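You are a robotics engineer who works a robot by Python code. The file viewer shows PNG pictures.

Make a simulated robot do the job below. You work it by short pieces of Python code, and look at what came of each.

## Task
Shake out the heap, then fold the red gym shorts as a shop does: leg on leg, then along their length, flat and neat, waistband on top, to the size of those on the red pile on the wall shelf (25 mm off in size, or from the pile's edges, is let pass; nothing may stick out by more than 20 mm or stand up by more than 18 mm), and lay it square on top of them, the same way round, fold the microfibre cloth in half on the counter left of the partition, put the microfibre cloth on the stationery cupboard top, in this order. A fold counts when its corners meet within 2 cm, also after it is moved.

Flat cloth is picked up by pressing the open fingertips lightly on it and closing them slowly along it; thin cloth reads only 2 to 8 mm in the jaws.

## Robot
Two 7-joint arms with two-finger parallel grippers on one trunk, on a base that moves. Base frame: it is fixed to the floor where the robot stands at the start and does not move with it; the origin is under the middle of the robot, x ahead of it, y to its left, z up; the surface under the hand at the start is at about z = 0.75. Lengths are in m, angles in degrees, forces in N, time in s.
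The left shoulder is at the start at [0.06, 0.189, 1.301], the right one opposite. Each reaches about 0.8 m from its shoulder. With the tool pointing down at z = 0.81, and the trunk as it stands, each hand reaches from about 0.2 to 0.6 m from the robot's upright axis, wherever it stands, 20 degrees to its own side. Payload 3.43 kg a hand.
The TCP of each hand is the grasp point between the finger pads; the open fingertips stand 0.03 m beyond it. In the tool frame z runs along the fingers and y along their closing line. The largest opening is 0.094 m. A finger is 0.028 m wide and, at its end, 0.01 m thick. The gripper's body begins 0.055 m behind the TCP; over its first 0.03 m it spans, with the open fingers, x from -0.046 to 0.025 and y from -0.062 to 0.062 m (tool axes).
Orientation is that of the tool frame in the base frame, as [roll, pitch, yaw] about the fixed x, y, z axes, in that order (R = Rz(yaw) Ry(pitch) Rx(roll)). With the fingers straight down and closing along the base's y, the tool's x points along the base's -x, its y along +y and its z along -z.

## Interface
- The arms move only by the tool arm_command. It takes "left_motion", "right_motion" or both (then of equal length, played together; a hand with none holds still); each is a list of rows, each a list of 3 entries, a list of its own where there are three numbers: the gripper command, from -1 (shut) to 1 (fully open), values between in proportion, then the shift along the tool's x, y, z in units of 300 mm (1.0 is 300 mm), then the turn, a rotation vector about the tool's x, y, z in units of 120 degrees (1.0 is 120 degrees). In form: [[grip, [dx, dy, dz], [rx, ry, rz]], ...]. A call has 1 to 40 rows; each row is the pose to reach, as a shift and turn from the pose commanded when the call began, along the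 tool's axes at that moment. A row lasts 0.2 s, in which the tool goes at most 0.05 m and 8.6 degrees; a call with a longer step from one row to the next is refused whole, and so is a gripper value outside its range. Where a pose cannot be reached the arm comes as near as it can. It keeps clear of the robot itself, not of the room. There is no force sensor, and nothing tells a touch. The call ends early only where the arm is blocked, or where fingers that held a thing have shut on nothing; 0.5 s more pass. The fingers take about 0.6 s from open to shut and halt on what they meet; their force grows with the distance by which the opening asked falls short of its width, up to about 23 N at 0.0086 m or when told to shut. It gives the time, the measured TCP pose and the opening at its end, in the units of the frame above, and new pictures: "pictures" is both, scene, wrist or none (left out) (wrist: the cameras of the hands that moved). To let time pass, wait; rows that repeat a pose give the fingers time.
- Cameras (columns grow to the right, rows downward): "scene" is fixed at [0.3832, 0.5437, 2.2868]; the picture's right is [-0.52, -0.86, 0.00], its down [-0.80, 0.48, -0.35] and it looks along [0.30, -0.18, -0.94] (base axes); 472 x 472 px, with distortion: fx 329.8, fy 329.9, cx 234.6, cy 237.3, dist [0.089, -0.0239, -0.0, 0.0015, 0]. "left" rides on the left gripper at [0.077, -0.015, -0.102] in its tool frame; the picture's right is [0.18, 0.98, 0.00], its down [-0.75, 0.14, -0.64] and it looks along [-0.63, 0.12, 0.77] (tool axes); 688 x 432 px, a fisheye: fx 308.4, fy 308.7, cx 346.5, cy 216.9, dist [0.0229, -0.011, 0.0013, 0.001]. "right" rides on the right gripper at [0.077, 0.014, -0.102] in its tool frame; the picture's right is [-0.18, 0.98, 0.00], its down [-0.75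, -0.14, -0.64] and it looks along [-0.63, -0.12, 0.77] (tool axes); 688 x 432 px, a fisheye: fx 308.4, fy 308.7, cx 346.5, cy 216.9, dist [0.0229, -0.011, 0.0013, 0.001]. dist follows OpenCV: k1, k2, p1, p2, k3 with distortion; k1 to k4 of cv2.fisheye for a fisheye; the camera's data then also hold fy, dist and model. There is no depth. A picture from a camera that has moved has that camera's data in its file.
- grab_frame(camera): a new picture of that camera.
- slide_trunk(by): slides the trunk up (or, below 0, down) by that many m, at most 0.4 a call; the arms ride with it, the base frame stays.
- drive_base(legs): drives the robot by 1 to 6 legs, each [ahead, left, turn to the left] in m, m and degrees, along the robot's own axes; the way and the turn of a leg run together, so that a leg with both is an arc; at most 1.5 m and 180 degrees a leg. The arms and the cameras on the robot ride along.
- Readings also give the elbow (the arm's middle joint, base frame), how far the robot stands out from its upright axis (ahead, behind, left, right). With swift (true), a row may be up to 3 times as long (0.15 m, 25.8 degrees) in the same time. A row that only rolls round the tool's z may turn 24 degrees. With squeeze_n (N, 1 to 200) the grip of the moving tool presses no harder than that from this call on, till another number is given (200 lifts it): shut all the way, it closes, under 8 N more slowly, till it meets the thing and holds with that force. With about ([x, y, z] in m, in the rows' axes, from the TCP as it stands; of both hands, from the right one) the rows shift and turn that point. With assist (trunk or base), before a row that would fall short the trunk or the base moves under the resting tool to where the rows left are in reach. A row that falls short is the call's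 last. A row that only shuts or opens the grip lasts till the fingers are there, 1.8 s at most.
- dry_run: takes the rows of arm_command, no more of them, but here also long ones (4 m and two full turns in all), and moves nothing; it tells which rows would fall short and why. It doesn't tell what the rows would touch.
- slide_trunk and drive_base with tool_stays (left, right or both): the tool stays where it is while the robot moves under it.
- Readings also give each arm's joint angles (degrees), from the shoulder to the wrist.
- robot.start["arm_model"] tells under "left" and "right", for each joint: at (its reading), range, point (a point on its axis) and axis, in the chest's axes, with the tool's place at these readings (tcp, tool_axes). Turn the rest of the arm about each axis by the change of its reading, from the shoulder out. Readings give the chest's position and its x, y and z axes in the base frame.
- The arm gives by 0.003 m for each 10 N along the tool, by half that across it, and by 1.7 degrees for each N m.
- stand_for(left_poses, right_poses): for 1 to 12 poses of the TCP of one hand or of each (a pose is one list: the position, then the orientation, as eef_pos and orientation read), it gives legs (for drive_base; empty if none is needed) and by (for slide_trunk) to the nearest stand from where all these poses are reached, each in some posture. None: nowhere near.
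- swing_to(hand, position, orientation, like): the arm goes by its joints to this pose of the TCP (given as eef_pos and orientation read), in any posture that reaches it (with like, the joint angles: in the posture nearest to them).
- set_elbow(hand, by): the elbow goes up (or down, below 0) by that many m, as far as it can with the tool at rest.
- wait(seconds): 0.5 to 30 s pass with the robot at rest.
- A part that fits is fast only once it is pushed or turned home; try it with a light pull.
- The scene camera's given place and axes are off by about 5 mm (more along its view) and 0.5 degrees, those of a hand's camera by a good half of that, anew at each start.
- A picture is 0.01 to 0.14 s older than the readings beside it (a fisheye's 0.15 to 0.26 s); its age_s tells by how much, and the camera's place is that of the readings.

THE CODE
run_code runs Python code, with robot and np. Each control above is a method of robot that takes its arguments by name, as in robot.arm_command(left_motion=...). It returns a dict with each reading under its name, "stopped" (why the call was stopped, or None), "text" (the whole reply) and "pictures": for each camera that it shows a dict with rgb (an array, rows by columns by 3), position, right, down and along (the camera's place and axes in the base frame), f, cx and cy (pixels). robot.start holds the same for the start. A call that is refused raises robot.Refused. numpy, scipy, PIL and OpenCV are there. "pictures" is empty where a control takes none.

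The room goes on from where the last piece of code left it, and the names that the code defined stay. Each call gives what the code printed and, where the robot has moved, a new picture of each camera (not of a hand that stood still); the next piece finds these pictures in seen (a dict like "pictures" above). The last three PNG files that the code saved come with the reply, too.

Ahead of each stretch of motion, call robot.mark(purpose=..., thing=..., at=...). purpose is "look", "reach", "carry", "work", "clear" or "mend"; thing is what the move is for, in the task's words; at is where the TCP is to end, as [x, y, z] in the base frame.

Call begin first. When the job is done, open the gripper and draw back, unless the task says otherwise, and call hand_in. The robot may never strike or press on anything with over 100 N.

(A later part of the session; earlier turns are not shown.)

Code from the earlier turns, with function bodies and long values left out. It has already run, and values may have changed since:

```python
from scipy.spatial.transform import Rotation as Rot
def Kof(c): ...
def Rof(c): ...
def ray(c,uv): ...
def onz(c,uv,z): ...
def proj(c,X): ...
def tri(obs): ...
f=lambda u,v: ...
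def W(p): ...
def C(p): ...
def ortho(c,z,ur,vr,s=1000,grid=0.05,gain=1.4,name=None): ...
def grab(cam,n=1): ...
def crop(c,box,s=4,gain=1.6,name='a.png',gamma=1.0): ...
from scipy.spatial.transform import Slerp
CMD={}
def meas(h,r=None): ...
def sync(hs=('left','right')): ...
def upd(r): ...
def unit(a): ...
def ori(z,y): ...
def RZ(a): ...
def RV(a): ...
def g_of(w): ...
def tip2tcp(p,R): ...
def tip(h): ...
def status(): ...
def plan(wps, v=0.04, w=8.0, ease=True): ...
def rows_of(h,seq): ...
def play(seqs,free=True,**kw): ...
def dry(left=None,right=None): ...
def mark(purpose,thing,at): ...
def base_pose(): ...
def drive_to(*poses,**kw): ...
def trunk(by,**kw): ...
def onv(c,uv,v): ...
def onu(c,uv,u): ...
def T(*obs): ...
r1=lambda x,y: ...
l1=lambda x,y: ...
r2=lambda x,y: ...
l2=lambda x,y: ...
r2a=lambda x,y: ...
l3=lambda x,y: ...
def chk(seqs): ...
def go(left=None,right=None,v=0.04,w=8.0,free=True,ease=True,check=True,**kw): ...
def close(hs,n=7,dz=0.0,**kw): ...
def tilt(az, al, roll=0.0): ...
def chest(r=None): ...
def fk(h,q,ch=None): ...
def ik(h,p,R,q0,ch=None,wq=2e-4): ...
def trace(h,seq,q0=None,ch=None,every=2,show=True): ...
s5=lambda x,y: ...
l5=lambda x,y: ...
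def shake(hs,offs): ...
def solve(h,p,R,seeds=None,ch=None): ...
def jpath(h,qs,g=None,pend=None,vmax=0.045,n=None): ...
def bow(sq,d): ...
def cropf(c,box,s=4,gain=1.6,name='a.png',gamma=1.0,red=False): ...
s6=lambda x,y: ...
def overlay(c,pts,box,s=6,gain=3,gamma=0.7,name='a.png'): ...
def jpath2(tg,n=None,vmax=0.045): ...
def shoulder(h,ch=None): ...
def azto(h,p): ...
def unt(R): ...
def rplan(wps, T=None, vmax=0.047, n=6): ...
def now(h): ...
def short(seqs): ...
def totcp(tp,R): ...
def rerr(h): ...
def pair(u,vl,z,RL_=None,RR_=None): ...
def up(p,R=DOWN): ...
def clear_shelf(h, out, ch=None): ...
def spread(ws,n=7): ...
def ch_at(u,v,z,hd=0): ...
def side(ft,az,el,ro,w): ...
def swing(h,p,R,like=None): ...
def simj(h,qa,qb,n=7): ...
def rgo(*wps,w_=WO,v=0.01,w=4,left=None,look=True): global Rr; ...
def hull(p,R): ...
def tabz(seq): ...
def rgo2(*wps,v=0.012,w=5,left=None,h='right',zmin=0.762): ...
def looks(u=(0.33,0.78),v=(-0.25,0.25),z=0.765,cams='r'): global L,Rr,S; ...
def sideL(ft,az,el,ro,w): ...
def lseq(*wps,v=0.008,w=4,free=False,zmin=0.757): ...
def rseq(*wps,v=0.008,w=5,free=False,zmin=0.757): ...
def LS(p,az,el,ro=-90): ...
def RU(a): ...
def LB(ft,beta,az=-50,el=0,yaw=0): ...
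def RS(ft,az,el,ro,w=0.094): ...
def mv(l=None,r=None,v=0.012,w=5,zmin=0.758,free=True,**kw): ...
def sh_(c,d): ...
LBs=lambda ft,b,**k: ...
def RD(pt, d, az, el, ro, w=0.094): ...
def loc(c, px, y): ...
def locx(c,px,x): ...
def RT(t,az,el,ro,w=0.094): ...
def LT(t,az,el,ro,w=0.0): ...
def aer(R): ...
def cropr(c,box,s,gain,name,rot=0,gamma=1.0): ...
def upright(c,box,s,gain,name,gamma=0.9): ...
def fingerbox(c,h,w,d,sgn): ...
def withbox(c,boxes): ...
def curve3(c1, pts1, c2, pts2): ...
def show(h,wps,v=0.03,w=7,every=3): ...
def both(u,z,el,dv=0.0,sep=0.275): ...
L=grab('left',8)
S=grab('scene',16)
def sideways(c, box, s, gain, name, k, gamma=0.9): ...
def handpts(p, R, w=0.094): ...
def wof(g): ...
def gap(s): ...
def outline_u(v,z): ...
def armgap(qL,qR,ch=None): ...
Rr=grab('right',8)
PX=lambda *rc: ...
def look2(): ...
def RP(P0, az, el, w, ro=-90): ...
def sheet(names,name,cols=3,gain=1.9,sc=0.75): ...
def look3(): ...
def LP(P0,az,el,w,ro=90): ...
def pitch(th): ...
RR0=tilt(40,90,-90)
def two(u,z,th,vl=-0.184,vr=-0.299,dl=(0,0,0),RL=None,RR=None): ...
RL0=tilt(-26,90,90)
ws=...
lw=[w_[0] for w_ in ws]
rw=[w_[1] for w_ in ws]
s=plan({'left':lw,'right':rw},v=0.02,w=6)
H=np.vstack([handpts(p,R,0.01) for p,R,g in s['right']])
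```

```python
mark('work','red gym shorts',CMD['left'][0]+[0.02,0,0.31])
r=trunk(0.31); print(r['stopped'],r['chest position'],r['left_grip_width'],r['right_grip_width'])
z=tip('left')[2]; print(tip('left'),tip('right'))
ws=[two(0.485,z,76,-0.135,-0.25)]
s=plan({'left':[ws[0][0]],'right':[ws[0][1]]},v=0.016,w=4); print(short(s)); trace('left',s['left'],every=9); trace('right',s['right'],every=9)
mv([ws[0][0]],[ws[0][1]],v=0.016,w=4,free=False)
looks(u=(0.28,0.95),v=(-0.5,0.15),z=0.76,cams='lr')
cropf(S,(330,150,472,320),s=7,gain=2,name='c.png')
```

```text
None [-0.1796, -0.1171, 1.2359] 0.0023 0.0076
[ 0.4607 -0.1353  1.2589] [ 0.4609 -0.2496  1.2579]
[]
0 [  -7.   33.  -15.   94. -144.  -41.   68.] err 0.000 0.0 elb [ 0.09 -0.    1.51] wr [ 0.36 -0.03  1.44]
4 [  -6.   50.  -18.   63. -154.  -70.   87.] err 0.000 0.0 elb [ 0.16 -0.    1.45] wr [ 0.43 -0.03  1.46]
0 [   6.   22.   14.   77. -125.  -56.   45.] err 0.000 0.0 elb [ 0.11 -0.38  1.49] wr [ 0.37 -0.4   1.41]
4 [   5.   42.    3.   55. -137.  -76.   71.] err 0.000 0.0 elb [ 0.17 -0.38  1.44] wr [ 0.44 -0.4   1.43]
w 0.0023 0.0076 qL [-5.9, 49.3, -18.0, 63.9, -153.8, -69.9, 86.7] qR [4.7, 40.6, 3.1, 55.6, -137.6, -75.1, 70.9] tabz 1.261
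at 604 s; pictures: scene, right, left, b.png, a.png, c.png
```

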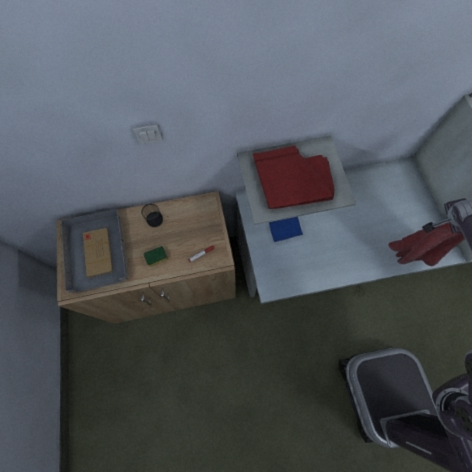

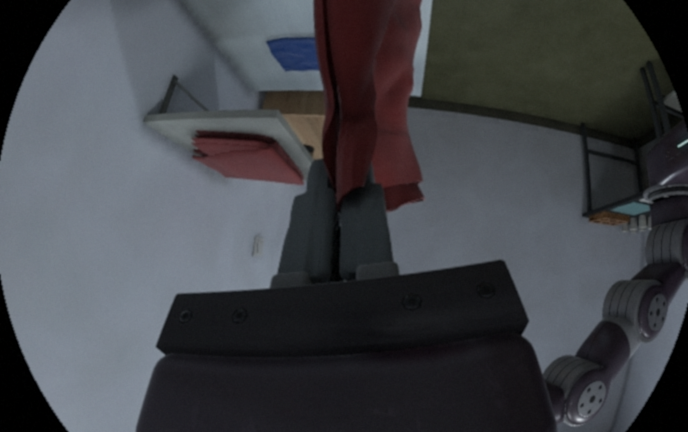

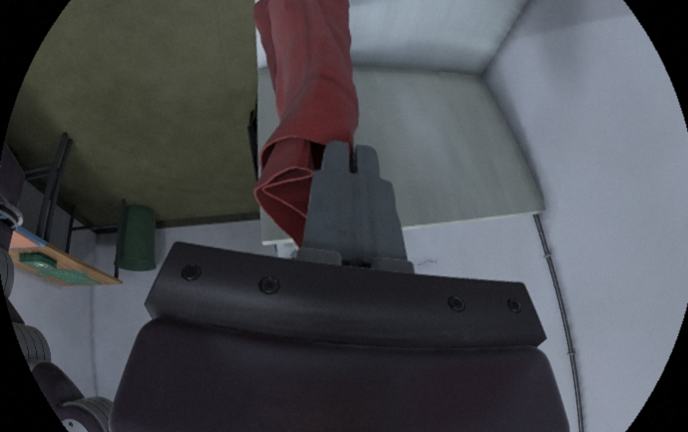

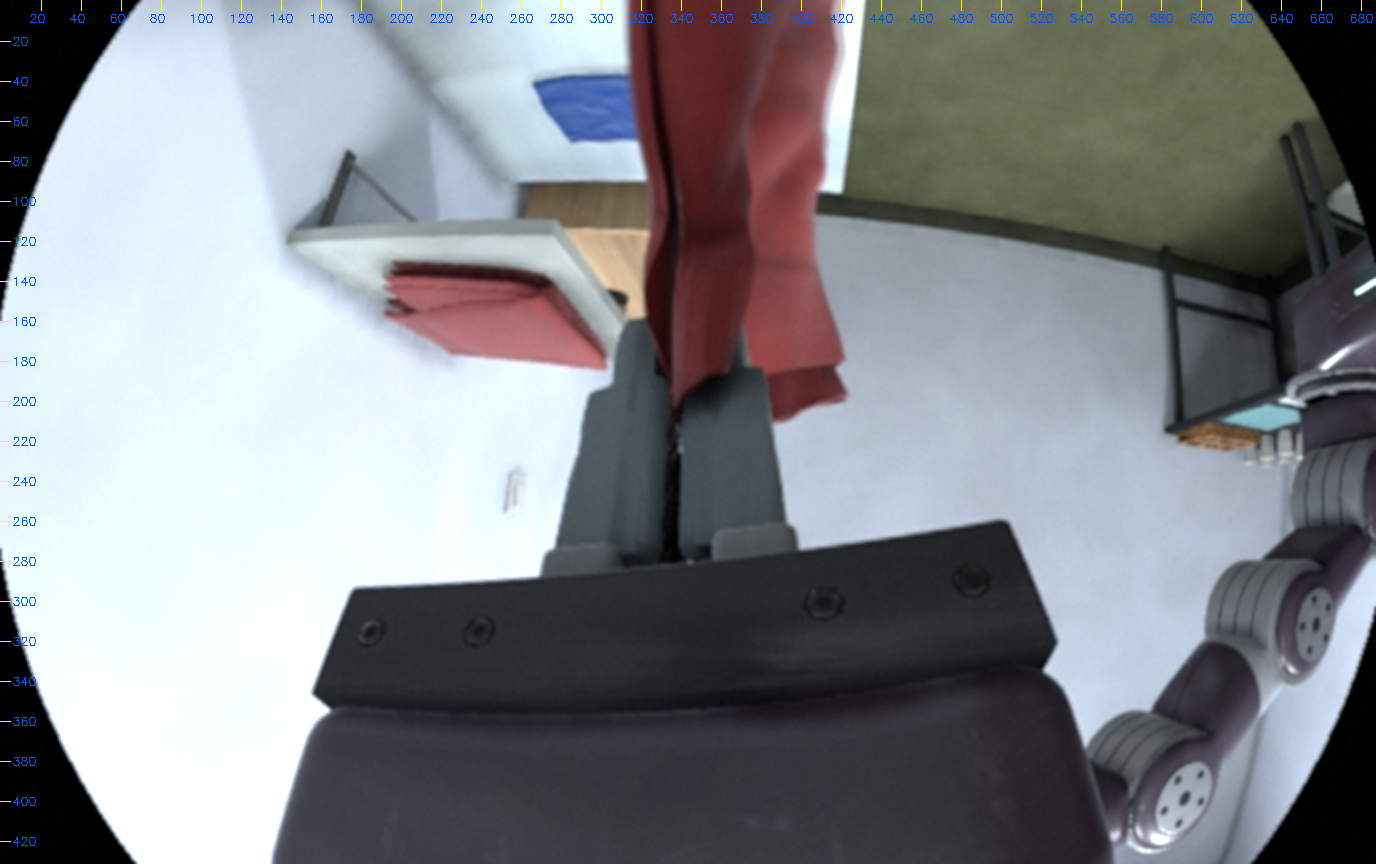

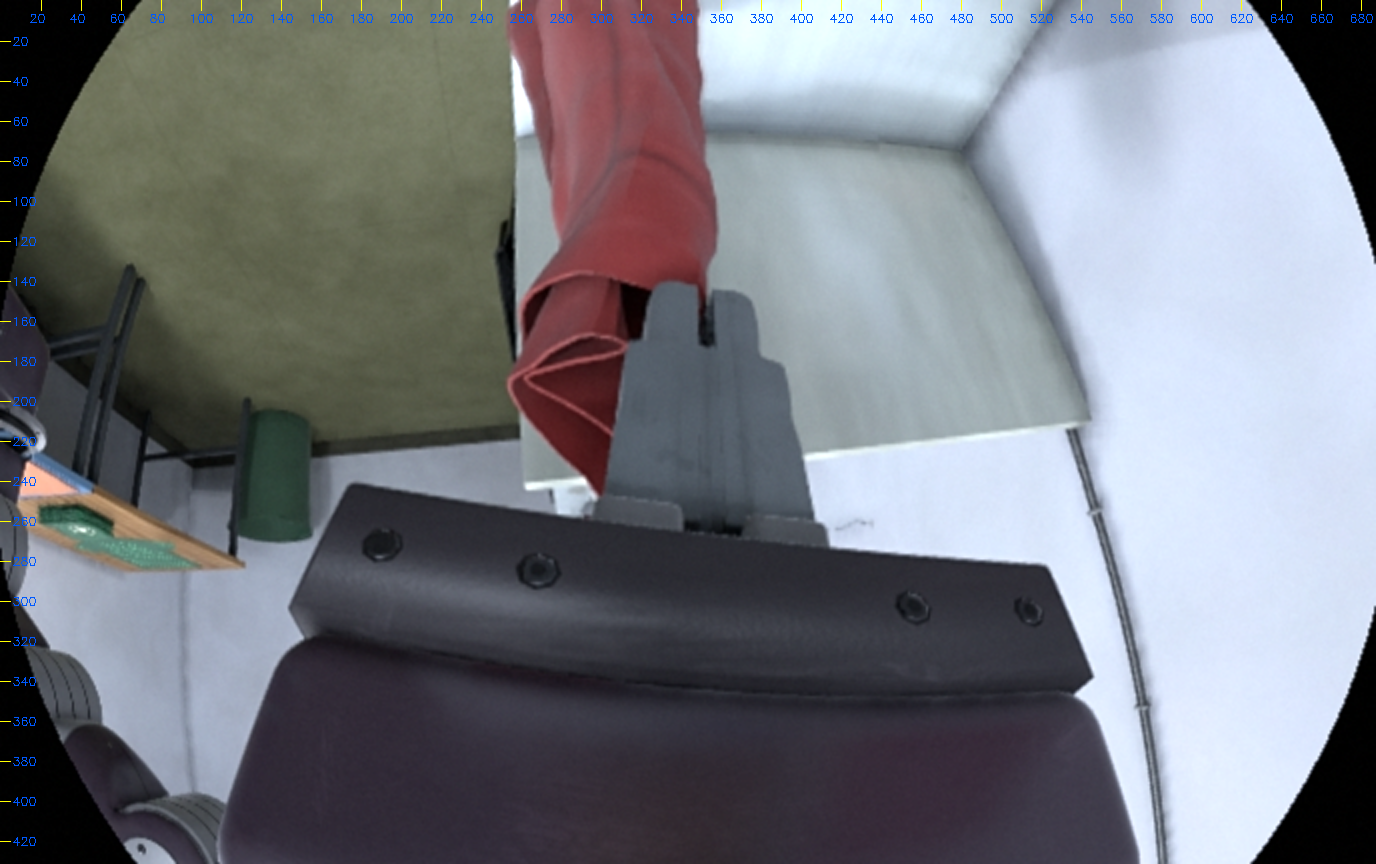

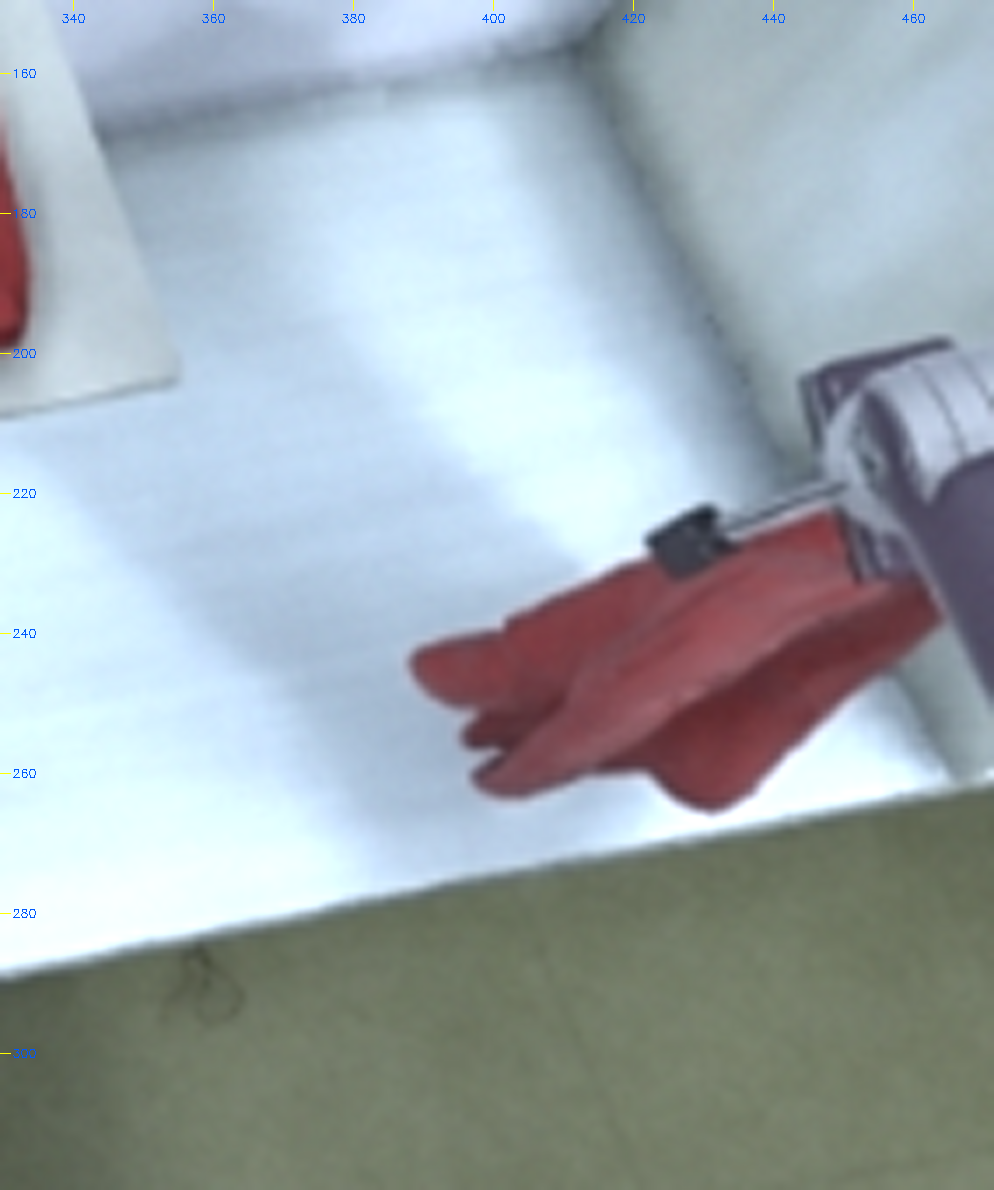

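```python
ortho(S,0.81,(0.38,0.68),(-0.45,0.05),s=2400,gain=2.2,name='c.png')
cropf(L,(230,0,400,260),s=5,gain=2.6,name='a.png',gamma=0.8)
cropf(Rr,(150,0,450,230),s=4,gain=2.8,name='b.png',gamma=0.8)
print(T((L,(254,191)),(Rr,(423,198))),T((L,(261,152)),(Rr,(422,179))))
print(onu(L,np.array([[300,138.],[308,170],[315,171]]),0.475).round(3),onv(L,np.array([[300,138.],[305,168],[262,188],[280,137]]),-0.12).round(3))
status()
```

```text
(array([ 0.4378, -0.1685,  1.2518]), [0.0015, 0.0015]) (array([ 0.4411, -0.1571,  1.2332]), [0.0008, 0.0008])
[[ 0.475 -0.247  1.156]
 [ 0.475 -0.214  1.212]
 [ 0.475 -0.178  1.236]] [[ 0.461 -0.12   1.253]
 [ 0.462 -0.12   1.269]
 [ 0.444 -0.12   1.277]
 [ 0.453 -0.12   1.252]]
t 600.1 stopped None base [-0.1332 -0.168 ] 0.2 chest z 1.2358
  left tcp [ 0.4782 -0.1225  1.2865] tip [ 0.4848 -0.1357  1.2604] z [ 0.22 -0.44 -0.87] y [0.97 0.   0.24] w 0.0023 err [-0.0003 -0.0006  0.0014] 
      q [-5.9, 49.3, -18.0, 63.9, -153.8, -69.9, 86.7] elb [ 0.158 -0.005  1.457]
  right tcp [ 0.4788 -0.2691  1.2825] tip [ 0.4844 -0.2499  1.2601] z [ 0.19  0.64 -0.75] y [-0.97  0.   -0.24] w 0.0076 err [-0.0006  0.0002  0.0013] 
      q [4.7, 40.6, 3.1, 55.6, -137.6, -75.1, 70.9] elb [ 0.165 -0.378  1.447]
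at 604 s; pictures: c.png, a.png, b.png
```

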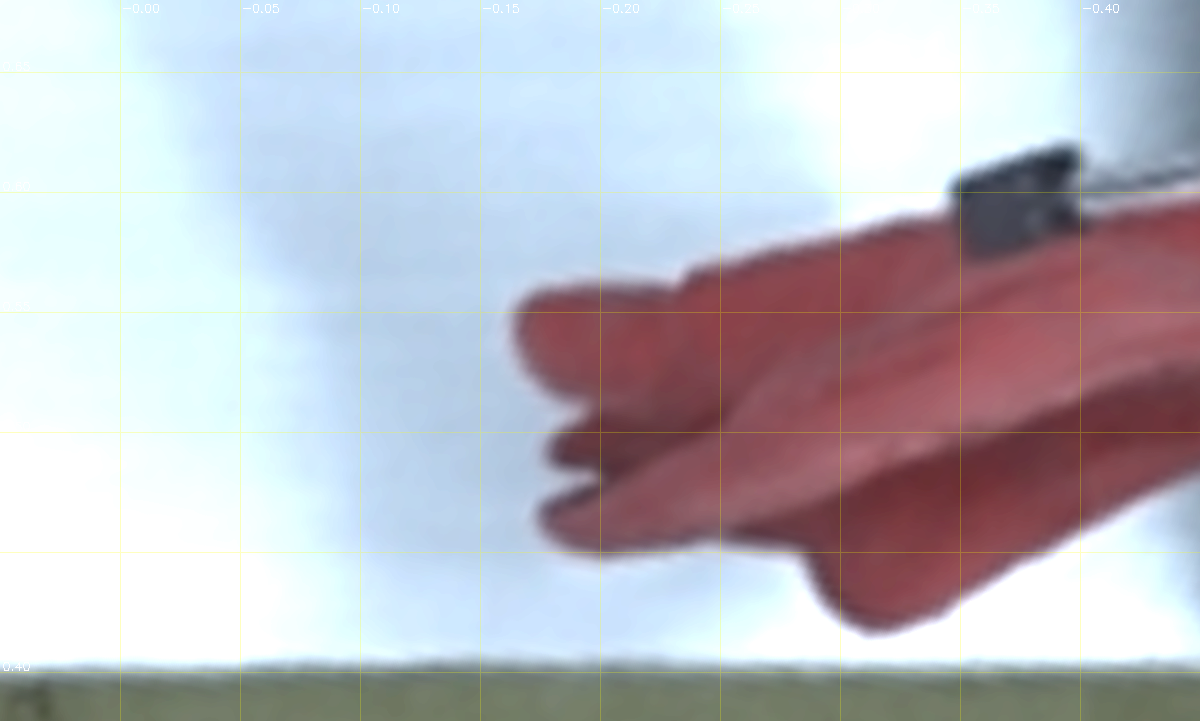

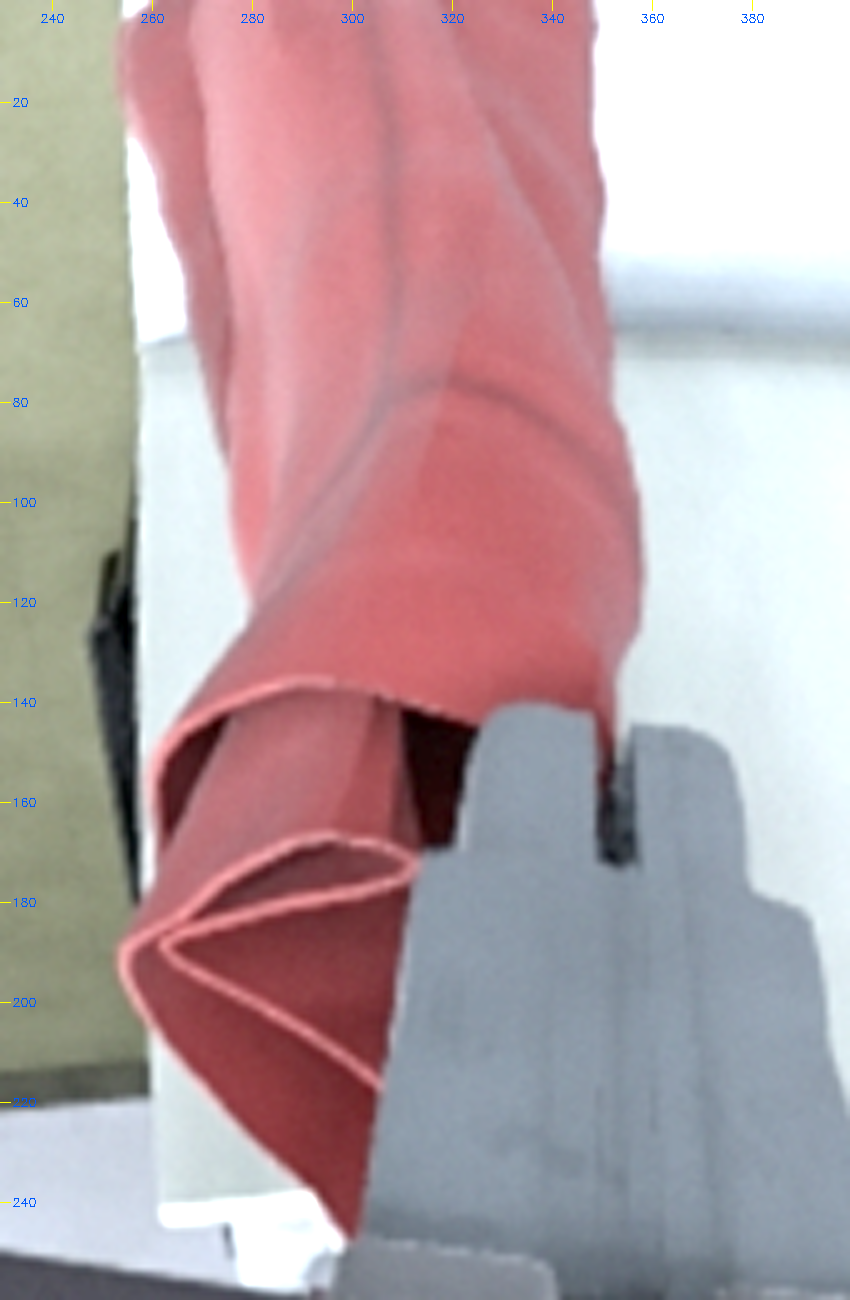

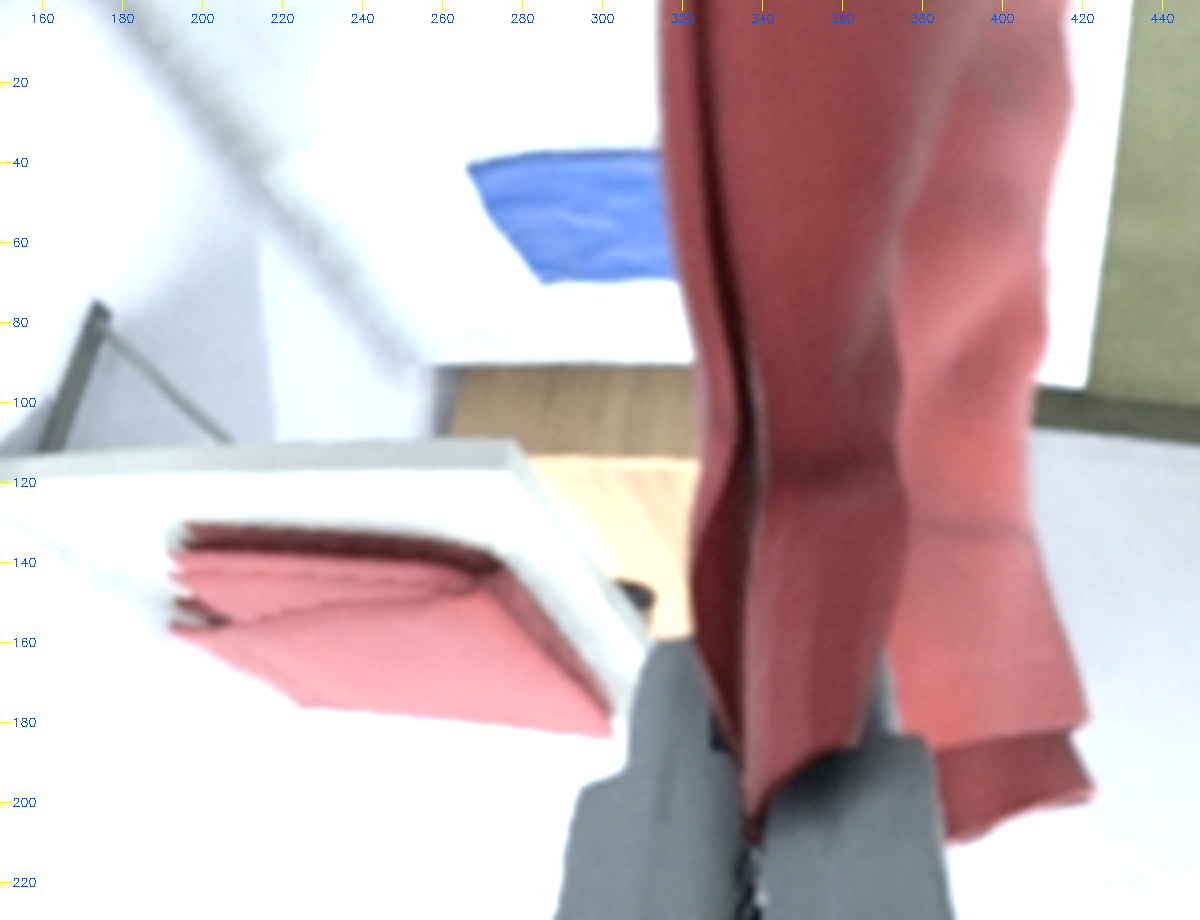

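```python
def lay(u,z,th,vc,tl,sep=0.115,RL=None,RR=None):
    # vc: middle between the tips; tl: band tilted in its own plane (left end back/up by that many degrees)
    Q=pitch(th)@RZ(tl); c=np.array([u,vc,z])
    A=Q@(RL0 if RL is None else RL); B=Q@(RR0 if RR is None else RR)
    return (up(c+Q@[0,sep/2,0],A),A,-1.0),(up(c+Q@[0,-sep/2,0],B),B,-1.0)
def seqof(ws,k,n=6):
    out=[]
    for a,b in zip(ws[:-1],ws[1:]):
        sl=Slerp([0,1],Rot.from_matrix([a[k][1],b[k][1]]))
        for t in np.linspace(0,1,n+1)[1:]: out.append((a[k][0]+(b[k][0]-a[k][0])*t,sl(t).as_matrix(),-1))
    return out
def lay2(u,z,th,vc,dz,sep=0.115):
    # the hands keep their turn; the left one is dz further up the cloth
    A=pitch(th)@RL0; B=pitch(th)@RR0; c=np.array([u,vc,z]); d=pitch(th)@[-dz/2,0,0]
    return (up(c+d+[0,sep/2,0],A),A,-1.0),(up(c-d+[0,-sep/2,0],B),B,-1.0)
cur=((*CMD['left'],-1),(*CMD['right'],-1))
w0=lay2(0.60,1.27,58,-0.215,0.02)
print('to w0'); qa=trace('left',seqof([cur,w0],0),every=9)[-1][0]; qb=trace('right',seqof([cur,w0],1),every=9)[-1][0]
ch=ch_at(-0.133,-0.168,1.05); print('trunk down'); qa=trace('left',[w0[0]]*3,qa,ch,every=9)[-1][0]; qb=trace('right',[w0[1]]*3,qb,ch,every=9)[-1][0]
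ch=ch_at(0.155,-0.15,1.05)
W1=[lay2(0.888,1.27,58,-0.197,0.02),lay2(0.895,1.215,56,-0.197,0.02),lay2(0.84,1.185,54,-0.19,0.02),lay2(0.73,1.085,48,-0.175,0.018),lay2(0.63,0.99,42,-0.162,0.015)]
print('stage1'); ta=trace('left',seqof(W1,0),qa,ch,every=4); tb=trace('right',seqof(W1,1),qb,ch,every=4); print(clear_shelf('left',ta,ch))
ch=ch_at(-0.125,-0.135,1.05)
W2=[W1[-1],lay2(0.53,0.90,34,-0.15,0.012),lay2(0.45,0.82,22,-0.138,0.006),lay2(0.392,0.772,10,-0.13,0.0)]
print('stage2'); ta=trace('left',seqof(W2,0),ta[-1][0],ch,every=3); tb=trace('right',seqof(W2,1),tb[-1][0],ch,every=3)
```

```text
to w0
0 [  -6.   52.  -18.   59. -154.  -69.   87.] err 0.000 0.0 elb [ 0.17 -0.01  1.44] wr [ 0.44 -0.04  1.46]
5 [  -8.   68.  -12.   20. -157.  -70.   89.] err 0.004 1.1 elb [ 0.22 -0.02  1.35] wr [ 0.48 -0.05  1.45]
0 [   5.   45.    2.   50. -137.  -75.   70.] err 0.000 0.0 elb [ 0.18 -0.38  1.43] wr [ 0.45 -0.4   1.43]
5 [   6.   73.  -12.   20. -135.  -75.   70.] err 0.008 2.4 elb [ 0.23 -0.39  1.33] wr [ 0.49 -0.42  1.41]
trunk down
0 [  -8.   54.  -12.   20. -158.  -70.   95.] err 0.048 13.8 elb [ 0.19 -0.02  1.24] wr [ 0.41 -0.05  1.4 ]
2 [  -8.   54.  -12.   20. -158.  -70.   95.] err 0.048 13.8 elb [ 0.19 -0.02  1.24] wr [ 0.41 -0.05  1.4 ]
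0 [   6.   58.  -12.   20. -136.  -75.   81.] err 0.047 13.5 elb [ 0.2  -0.39  1.22] wr [ 0.43 -0.41  1.36]
2 [   6.   58.  -12.   20. -136.  -75.   81.] err 0.047 13.5 elb [ 0.2  -0.39  1.22] wr [ 0.43 -0.41  1.36]
stage1
0 [  -8.   55.  -12.   20. -158.  -70.   94.] err 0.045 13.0 elb [0.48 0.   1.23] wr [ 0.7  -0.03  1.39]
4 [  -8.   58.  -12.   20. -158.  -69.   93.] err 0.035 9.9 elb [0.49 0.   1.22] wr [ 0.72 -0.03  1.37]
8 [  -8.   58.  -12.   20. -158.  -74.   92.] err 0.014 4.2 elb [0.49 0.   1.22] wr [ 0.72 -0.03  1.36]
12 [  -8.   34.    1.   51. -155.  -57.   82.] err 0.000 0.0 elb [0.42 0.01 1.29] wr [ 0.69 -0.03  1.34]
16 [  -8.    8.   20.   84. -139.  -32.   60.] err 0.000 0.0 elb [0.34 0.02 1.33] wr [ 0.6  -0.02  1.27]
20 [  -8.  -16.   47.   94. -109.  -21.   27.] err 0.000 0.0 elb [0.29 0.03 1.32] wr [ 0.52 -0.01  1.19]
23 [ -9. -16.  43. 115. -58. -23. -28.] err 0.000 0.0 elb [0.28 0.03 1.33] wr [ 0.47 -0.    1.14]
0 [   6.   59.  -12.   20. -136.  -74.   80.] err 0.044 12.8 elb [ 0.49 -0.37  1.22] wr [ 0.72 -0.4   1.36]
4 [   6.   62.  -12.   20. -136.  -74.   77.] err 0.036 10.2 elb [ 0.5  -0.37  1.2 ] wr [ 0.74 -0.4   1.33]
8 [   6.   63.  -12.   20. -136.  -78.   76.] err 0.016 4.7 elb [ 0.5  -0.37  1.2 ] wr [ 0.74 -0.4   1.32]
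12 [   6.   41.    0.   48. -132.  -68.   60.] err 0.000 0.0 elb [ 0.45 -0.37  1.27] wr [ 0.72 -0.4   1.3 ]
16 [   6.   16.   19.   81. -116.  -51.   31.] err 0.000 0.0 elb [ 0.38 -0.36  1.31] wr [ 0.64 -0.39  1.23]
20 [  6.   1.  35.  98. -96. -45.   3.] err 0.000 0.0 elb [ 0.34 -0.35  1.32] wr [ 0.56 -0.38  1.16]
23 [  6.  -9.  48. 106. -81. -45. -19.] err 0.000 0.0 elb [ 0.32 -0.35  1.31] wr [ 0.5  -0.37  1.11]
0.132
stage2
0 [  -6.   46.    8.   67. -110.  -23.   26.] err 0.000 0.0 elb [0.2  0.03 1.23] wr [0.45 0.   1.12]
3 [ -6.  26.  43.  63. -72. -22. -16.] err 0.000 0.0 elb [0.17 0.03 1.22] wr [0.39 0.01 1.06]
6 [ -6.  14.  68.  59. -48. -29. -43.] err 0.000 0.0 elb [0.14 0.03 1.19] wr [0.33 0.01 1.  ]
9 [ -5.  11.  83.  57. -33. -41. -61.] err 0.000 0.0 elb [0.12 0.03 1.16] wr [0.28 0.02 0.94]
12 [ -5.  14.  92.  55. -26. -54. -72.] err 0.000 0.0 elb [0.12 0.04 1.13] wr [0.24 0.02 0.89]
15 [ -5.  22.  93.  55. -23. -68. -80.] err 0.000 0.0 elb [0.13 0.04 1.1 ] wr [0.21 0.03 0.84]
17 [ -5.  29.  93.  54. -22. -77. -84.] err 0.000 0.0 elb [0.13 0.04 1.08] wr [0.18 0.03 0.81]
0 [   4.   54.   12.   49. -108.  -46.   21.] err 0.000 0.0 elb [ 0.22 -0.35  1.17] wr [ 0.48 -0.37  1.09]
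3 [  4.  40.  31.  61. -87. -44.  -8.] err 0.000 0.0 elb [ 0.2  -0.35  1.19] wr [ 0.42 -0.36  1.03]
6 [  4.  33.  46.  66. -69. -47. -32.] err 0.000 0.0 elb [ 0.19 -0.34  1.18] wr [ 0.37 -0.36  0.98]
9 [  4.  31.  57.  68. -57. -55. -51.] err 0.000 0.0 elb [ 0.18 -0.34  1.16] wr [ 0.32 -0.35  0.92]
12 [  3.  32.  66.  67. -49. -65. -66.] err 0.000 0.0 elb [ 0.17 -0.34  1.13] wr [ 0.27 -0.35  0.87]
15 [  3.  36.  72.  65. -45. -74. -76.] err 0.000 0.0 elb [ 0.17 -0.34  1.1 ] wr [ 0.24 -0.34  0.83]
17 [  3.  40.  75.  62. -43. -81. -82.] err 0.000 0.0 elb [ 0.17 -0.34  1.07] wr [ 0.21 -0.34  0.8 ]
at 604 s; pictures: none, as the robot has not moved
```

```python
w0=lay2(0.595,1.265,40,-0.215,0.02)
print('to w0'); qa=trace('left',seqof([cur,w0],0),every=2)[-1][0]; qb=trace('right',seqof([cur,w0],1),every=9)[-1][0]
ch=ch_at(-0.133,-0.168,1.05); print('trunk down'); qa=trace('left',[w0[0]]*3,qa,ch,every=9)[-1][0]; qb=trace('right',[w0[1]]*3,qb,ch,every=9)[-1][0]
ch=ch_at(0.15,-0.15,1.05)
W1=[lay2(0.878,1.265,40,-0.197,0.02),lay2(0.888,1.215,40,-0.197,0.02),lay2(0.835,1.185,40,-0.19,0.02),lay2(0.72,1.08,40,-0.175,0.018),lay2(0.605,0.965,36,-0.159,0.015)]
print('stage1'); ta=trace('left',seqof(W1,0),qa,ch,every=3); tb=trace('right',seqof(W1,1),qb,ch,every=6); print(clear_shelf('left',ta,ch))
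ch=ch_at(-0.09,-0.14,1.05)
W2=[W1[-1],lay2(0.52,0.885,29,-0.148,0.011),lay2(0.45,0.82,20,-0.138,0.006),lay2(0.392,0.772,10,-0.13,0.0)]
print('stage2'); ta=trace('left',seqof(W2,0),ta[-1][0],ch,every=4); tb=trace('right',seqof(W2,1),tb[-1][0],ch,every=4)
```

```text
to w0
0 [  -6.   49.  -18.   66. -153.  -63.   84.] err 0.000 0.0 elb [ 0.16 -0.01  1.46] wr [ 0.43 -0.04  1.46]
2 [  -7.   48.  -17.   70. -150.  -48.   76.] err 0.000 0.0 elb [ 0.16 -0.01  1.46] wr [ 0.42 -0.04  1.44]
4 [  -8.   48.  -16.   74. -142.  -34.   63.] err 0.000 0.0 elb [ 0.16 -0.01  1.46] wr [ 0.42 -0.05  1.42]
5 [  -9.   49.  -16.   75. -135.  -28.   54.] err 0.000 0.0 elb [ 0.16 -0.01  1.46] wr [ 0.43 -0.05  1.41]
0 [   5.   42.    4.   54. -135.  -71.   66.] err 0.000 0.0 elb [ 0.17 -0.38  1.44] wr [ 0.44 -0.4   1.43]
5 [   7.   48.    8.   47. -117.  -53.   34.] err 0.000 0.0 elb [ 0.2  -0.39  1.4 ] wr [ 0.46 -0.42  1.37]
trunk down
0 [  -9.   55.  -12.   20. -159.  -64.   87.] err 0.011 3.1 elb [ 0.19 -0.02  1.24] wr [ 0.41 -0.05  1.39]
2 [  -9.   55.  -12.   20. -159.  -64.   87.] err 0.011 3.1 elb [ 0.19 -0.02  1.24] wr [ 0.41 -0.05  1.39]
0 [   7.   59.  -12.   20. -132.  -69.   67.] err 0.018 5.1 elb [ 0.2  -0.39  1.21] wr [ 0.44 -0.42  1.35]
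2 [   7.   59.  -12.   20. -132.  -69.   67.] err 0.018 5.1 elb [ 0.2  -0.39  1.21] wr [ 0.44 -0.42  1.35]
stage1
0 [  -9.   55.  -12.   20. -159.  -64.   87.] err 0.009 2.6 elb [ 0.47 -0.    1.23] wr [ 0.7  -0.04  1.39]
3 [  -8.   58.  -12.   20. -158.  -63.   86.] err 0.004 1.2 elb [ 0.48 -0.    1.22] wr [ 0.71 -0.04  1.37]
6 [  -8.   48.   -6.   34. -156.  -54.   81.] err 0.000 0.0 elb [0.46 0.   1.25] wr [ 0.71 -0.04  1.35]
9 [  -8.   33.    2.   53. -151.  -44.   74.] err 0.000 0.0 elb [0.42 0.01 1.29] wr [ 0.68 -0.03  1.34]
12 [  -8.   20.   10.   68. -144.  -34.   65.] err 0.000 0.0 elb [0.38 0.01 1.32] wr [ 0.65 -0.03  1.31]
15 [  -9.    4.   25.   84. -126.  -24.   44.] err 0.000 0.0 elb [0.33 0.02 1.33] wr [ 0.59 -0.02  1.26]
18 [  -9.  -16.   50.   88. -104.  -20.   20.] err 0.000 0.0 elb [0.29 0.03 1.32] wr [ 0.53 -0.01  1.2 ]
21 [ -9. -16.  45. 112. -51. -24. -36.] err 0.000 0.0 elb [0.28 0.03 1.33] wr [ 0.47 -0.    1.14]
23 [ -9. -16.  47. 123. -33. -35. -56.] err 0.000 0.0 elb [0.28 0.03 1.32] wr [0.43 0.   1.09]
0 [   7.   60.  -12.   20. -132.  -69.   67.] err 0.017 4.7 elb [ 0.49 -0.37  1.21] wr [ 0.72 -0.4   1.35]
6 [   7.   64.  -12.   20. -132.  -70.   64.] err 0.005 1.5 elb [ 0.5  -0.37  1.19] wr [ 0.74 -0.4   1.31]
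12 [   7.   30.    8.   62. -119.  -54.   37.] err 0.000 0.0 elb [ 0.42 -0.36  1.29] wr [ 0.69 -0.4   1.28]
18 [  6.   4.  31.  95. -93. -45.  -2.] err 0.000 0.0 elb [ 0.34 -0.35  1.32] wr [ 0.57 -0.38  1.17]
23 [  6. -11.  55. 110. -67. -50. -38.] err 0.000 0.0 elb [ 0.32 -0.35  1.3 ] wr [ 0.47 -0.37  1.07]
0.134
stage2
0 [ -6.  31.  23.  83. -59. -25. -30.] err 0.000 0.0 elb [0.2  0.02 1.25] wr [0.41 0.   1.08]
4 [ -6.  24.  41.  89. -35. -39. -59.] err 0.000 0.0 elb [0.19 0.03 1.23] wr [0.35 0.01 1.01]
8 [ -5.  24.  52.  92. -25. -57. -73.] err 0.000 0.0 elb [0.2  0.03 1.2 ] wr [0.29 0.02 0.94]
12 [ -5.  30.  61.  90. -22. -75. -82.] err 0.000 0.0 elb [0.21 0.03 1.15] wr [0.24 0.02 0.88]
16 [ -5.  38.  68.  84. -21. -90. -89.] err 0.000 0.0 elb [0.21 0.03 1.09] wr [0.19 0.03 0.82]
17 [ -4.  41.  70.  82. -22. -93. -90.] err 0.000 0.0 elb [0.21 0.03 1.08] wr [0.18 0.03 0.81]
0 [  4.  38.  29.  66. -84. -44. -12.] err 0.000 0.0 elb [ 0.23 -0.35  1.21] wr [ 0.45 -0.37  1.05]
4 [  4.  29.  45.  74. -65. -49. -38.] err 0.000 0.0 elb [ 0.21 -0.35  1.2 ] wr [ 0.38 -0.36  0.99]
8 [  3.  28.  57.  77. -53. -59. -58.] err 0.000 0.0 elb [ 0.21 -0.34  1.17] wr [ 0.33 -0.35  0.93]
12 [  3.  31.  66.  76. -46. -71. -73.] err 0.000 0.0 elb [ 0.21 -0.34  1.13] wr [ 0.27 -0.35  0.87]
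16 [  2.  37.  73.  72. -43. -83. -84.] err 0.000 0.0 elb [ 0.2  -0.34  1.09] wr [ 0.23 -0.34  0.82]
17 [  2.  39.  75.  71. -42. -86. -87.] err 0.000 0.0 elb [ 0.2  -0.34  1.08] wr [ 0.21 -0.34  0.8 ]
at 604 s; pictures: none, as the robot has not moved
```

```python
w0=lay2(0.565,1.25,42,-0.215,0.02)
mark('carry','red gym shorts',w0[0][0]+[0.313,0.018,0])
mv([w0[0]],[w0[1]],v=0.02,w=5,free=False)
r=trunk(-0.165,tool_stays='both'); print(r['stopped'],r['chest position'])
r=drive_to((0.18,-0.15,0)); status()
looks(u=(0.55,1.05),v=(-0.5,0.15),z=0.80,cams='lr')
```

```text
w 0.0019 0.0076 qL [-9.0, 42.2, -13.1, 83.9, -129.5, -25.4, 48.4] qR [7.3, 38.7, 13.4, 58.6, -113.8, -50.8, 27.8] tabz 1.23
None [-0.1794, -0.1173, 1.0719]
t 613.1 stopped None base [ 0.1783 -0.1529] -0.4 chest z 1.072
  left tcp [ 0.8493 -0.1312  1.2767] tip [ 0.8692 -0.1446  1.2587] z [ 0.66 -0.45 -0.6 ] y [ 0.67 -0.    0.74] w 0.0019 err [0. 0. 0.] 
      q [-8.9, 50.9, -25.6, 50.5, -156.2, -56.0, 82.5] elb [0.459 0.001 1.301]
  right tcp [ 0.8653 -0.2779  1.2612] tip [ 0.8825 -0.2587  1.2458] z [ 0.57  0.64 -0.51] y [-0.67  0.   -0.74] w 0.0076 err [0. 0. 0.] 
      q [7.3, 50.4, -4.3, 27.5, -131.5, -71.2, 63.1] elb [ 0.497 -0.376  1.259]
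at 617 s; pictures: scene, right, left, b.png, a.png, c.png
```

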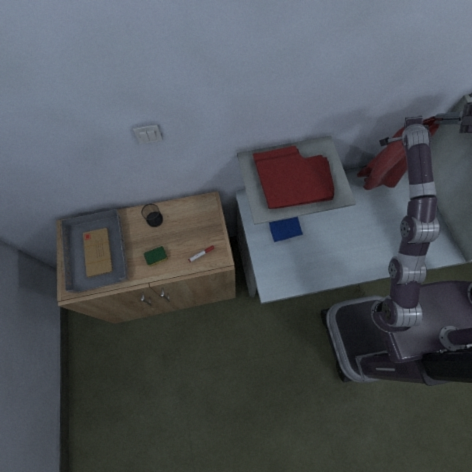

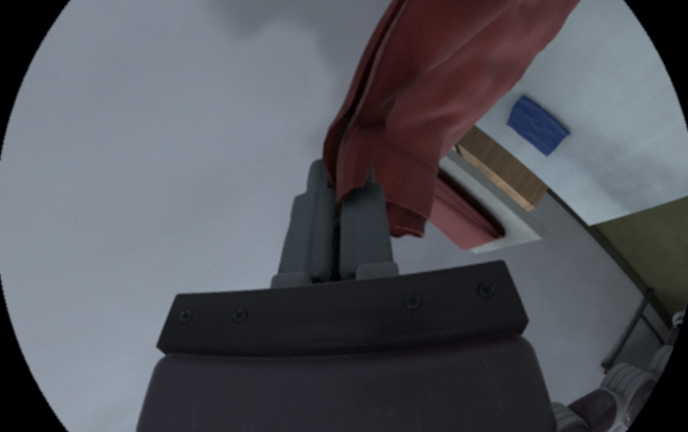

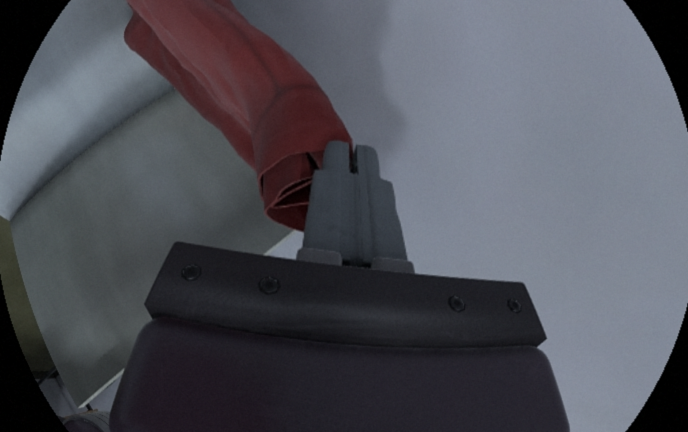

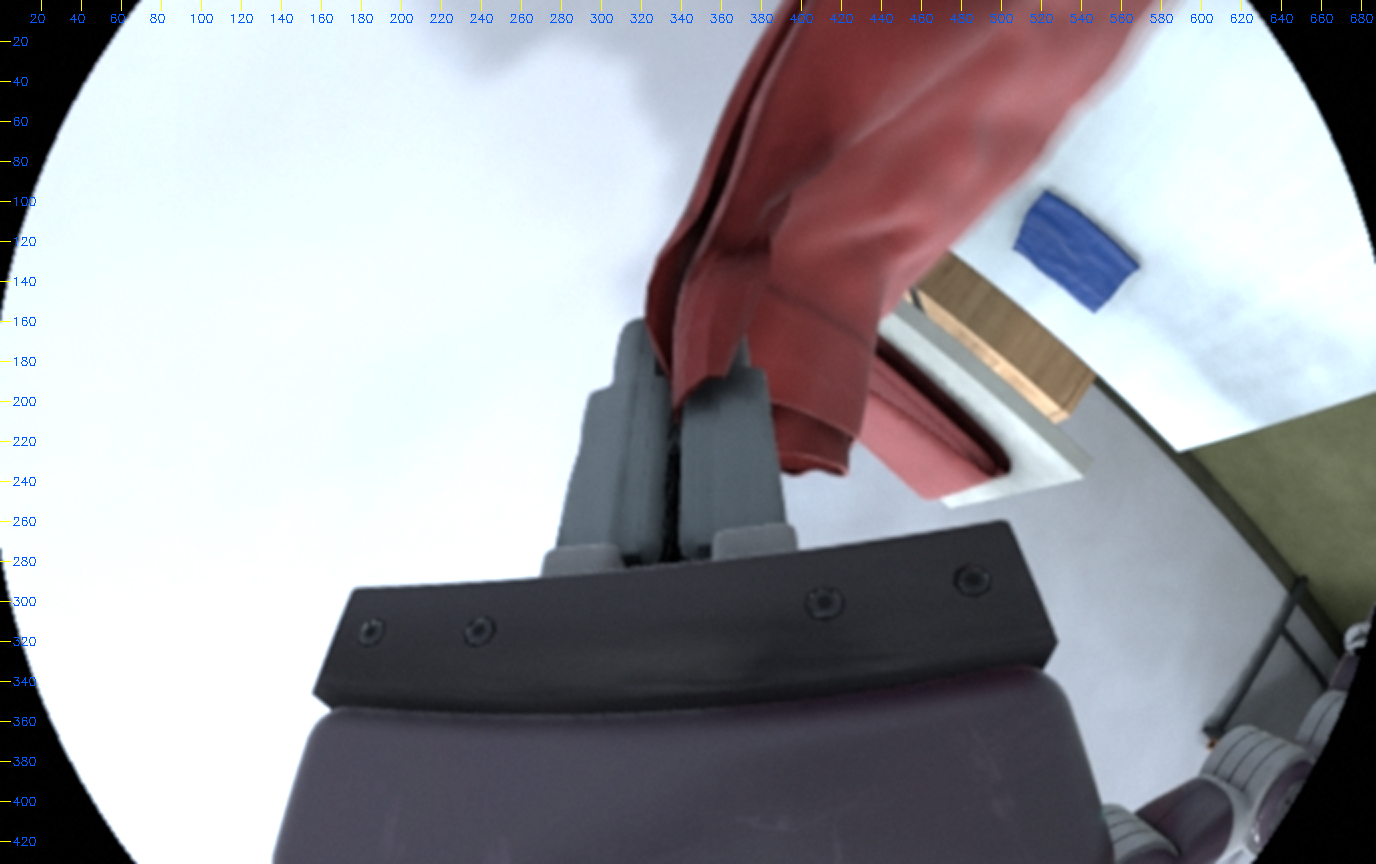

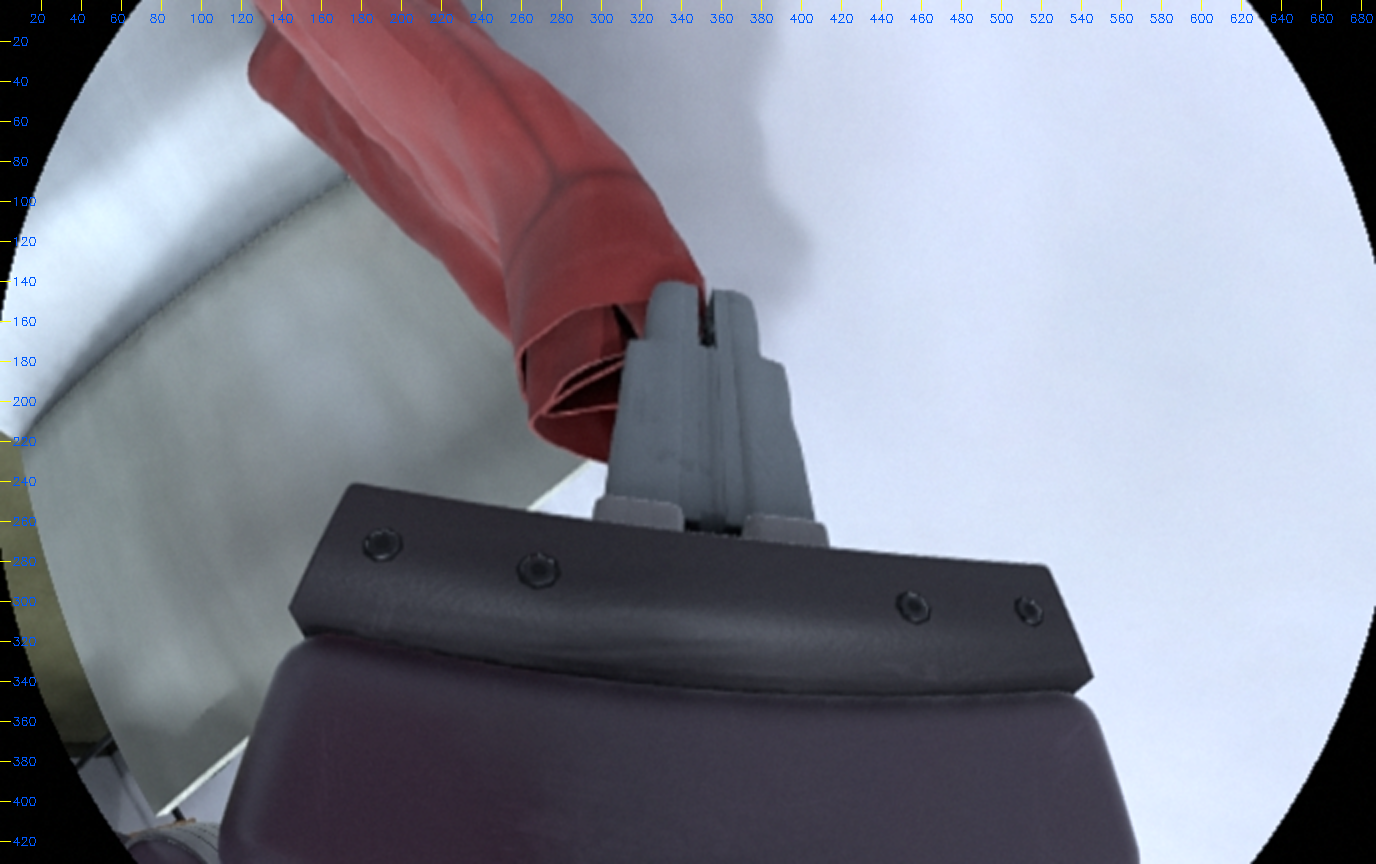

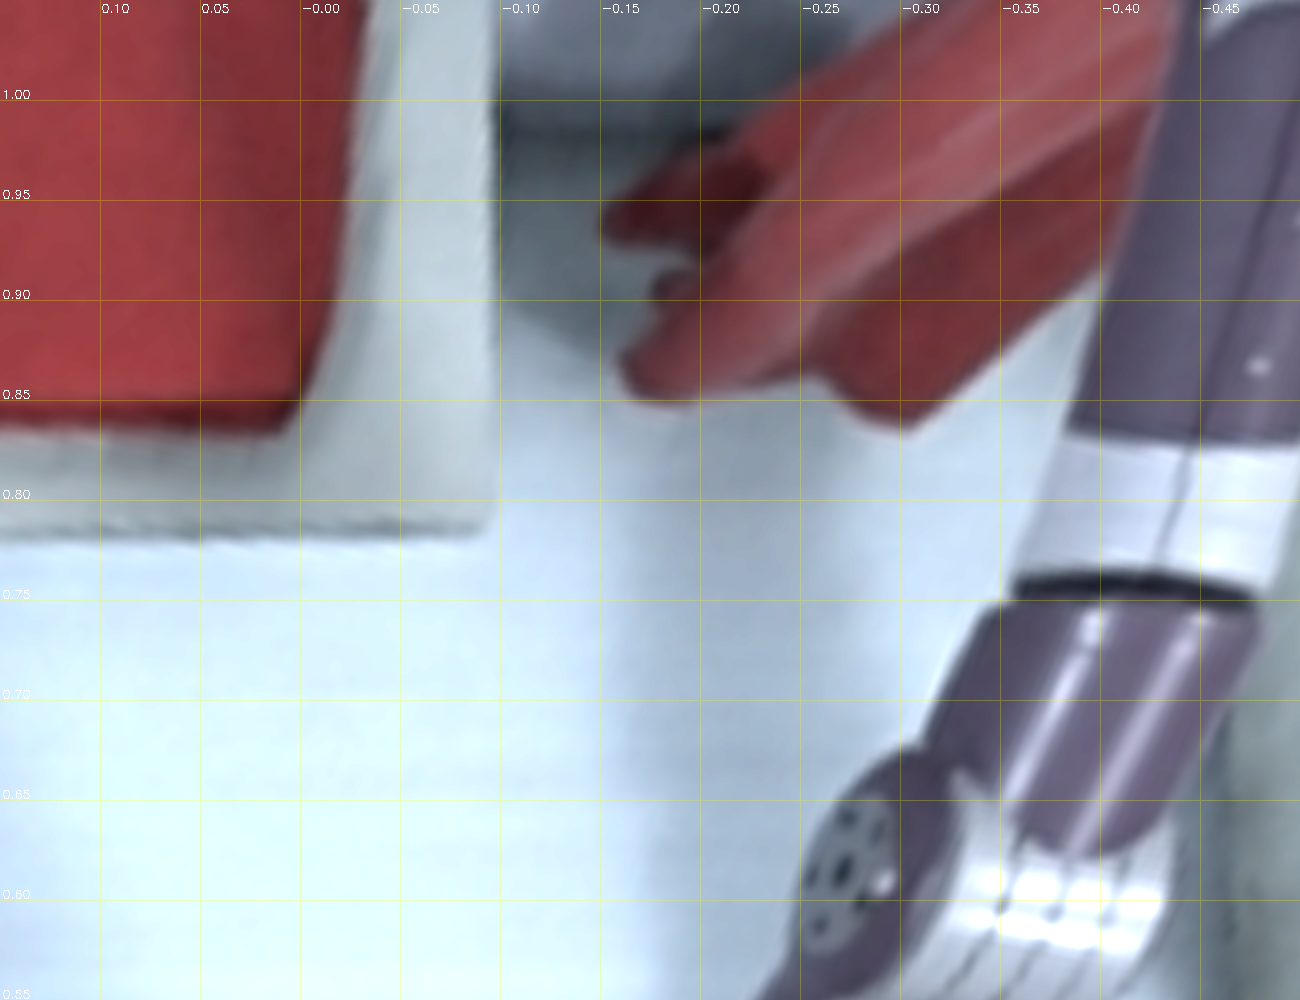

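```python
W1=[lay2(0.876,1.222,42,-0.20,0.02),lay2(0.83,1.187,42,-0.192,0.02),lay2(0.73,1.092,41,-0.177,0.018),lay2(0.64,1.0,38,-0.164,0.015)]
mark('work','red gym shorts',lay2(0.392,0.772,10,-0.13,0.0)[0][0])
mv([w_[0] for w_ in W1],[w_[1] for w_ in W1],v=0.025,w=5,free=False)
r=drive_to((-0.08,-0.14,0),tool_stays='both'); status()
looks(u=(0.35,1.0),v=(-0.5,0.15),z=0.76,cams='lr')
```

```text
w 0.0019 0.0076 qL [-9.5, 13.0, -2.1, 147.7, -31.2, -37.1, -57.7] qR [6.4, -3.9, 42.0, 115.1, -70.4, -48.8, -34.4] tabz 0.977
t 626.9 stopped None base [-0.0775 -0.1394] 0.3 chest z 1.07
  left tcp [ 0.6161 -0.0935  1.0212] tip [ 0.6374 -0.1066  1.0046] z [ 0.71 -0.43 -0.55] y [0.62 0.01 0.79] w 0.0019 err [0. 0. 0.] 
      q [-6.4, 51.2, -12.4, 88.3, -87.5, -20.9, 1.8] elb [0.232 0.022 1.272]
  right tcp [ 0.6314 -0.2409  1.0078] tip [ 0.6495 -0.2217  0.9936] z [ 0.6   0.64 -0.47] y [-0.61 -0.   -0.79] w 0.0076 err [0. 0. 0.] 
      q [4.9, 48.5, 12.7, 61.1, -98.6, -44.2, 7.7] elb [ 0.258 -0.352  1.222]
at 627 s; pictures: scene, right, left, b.png, a.png, c.png
```

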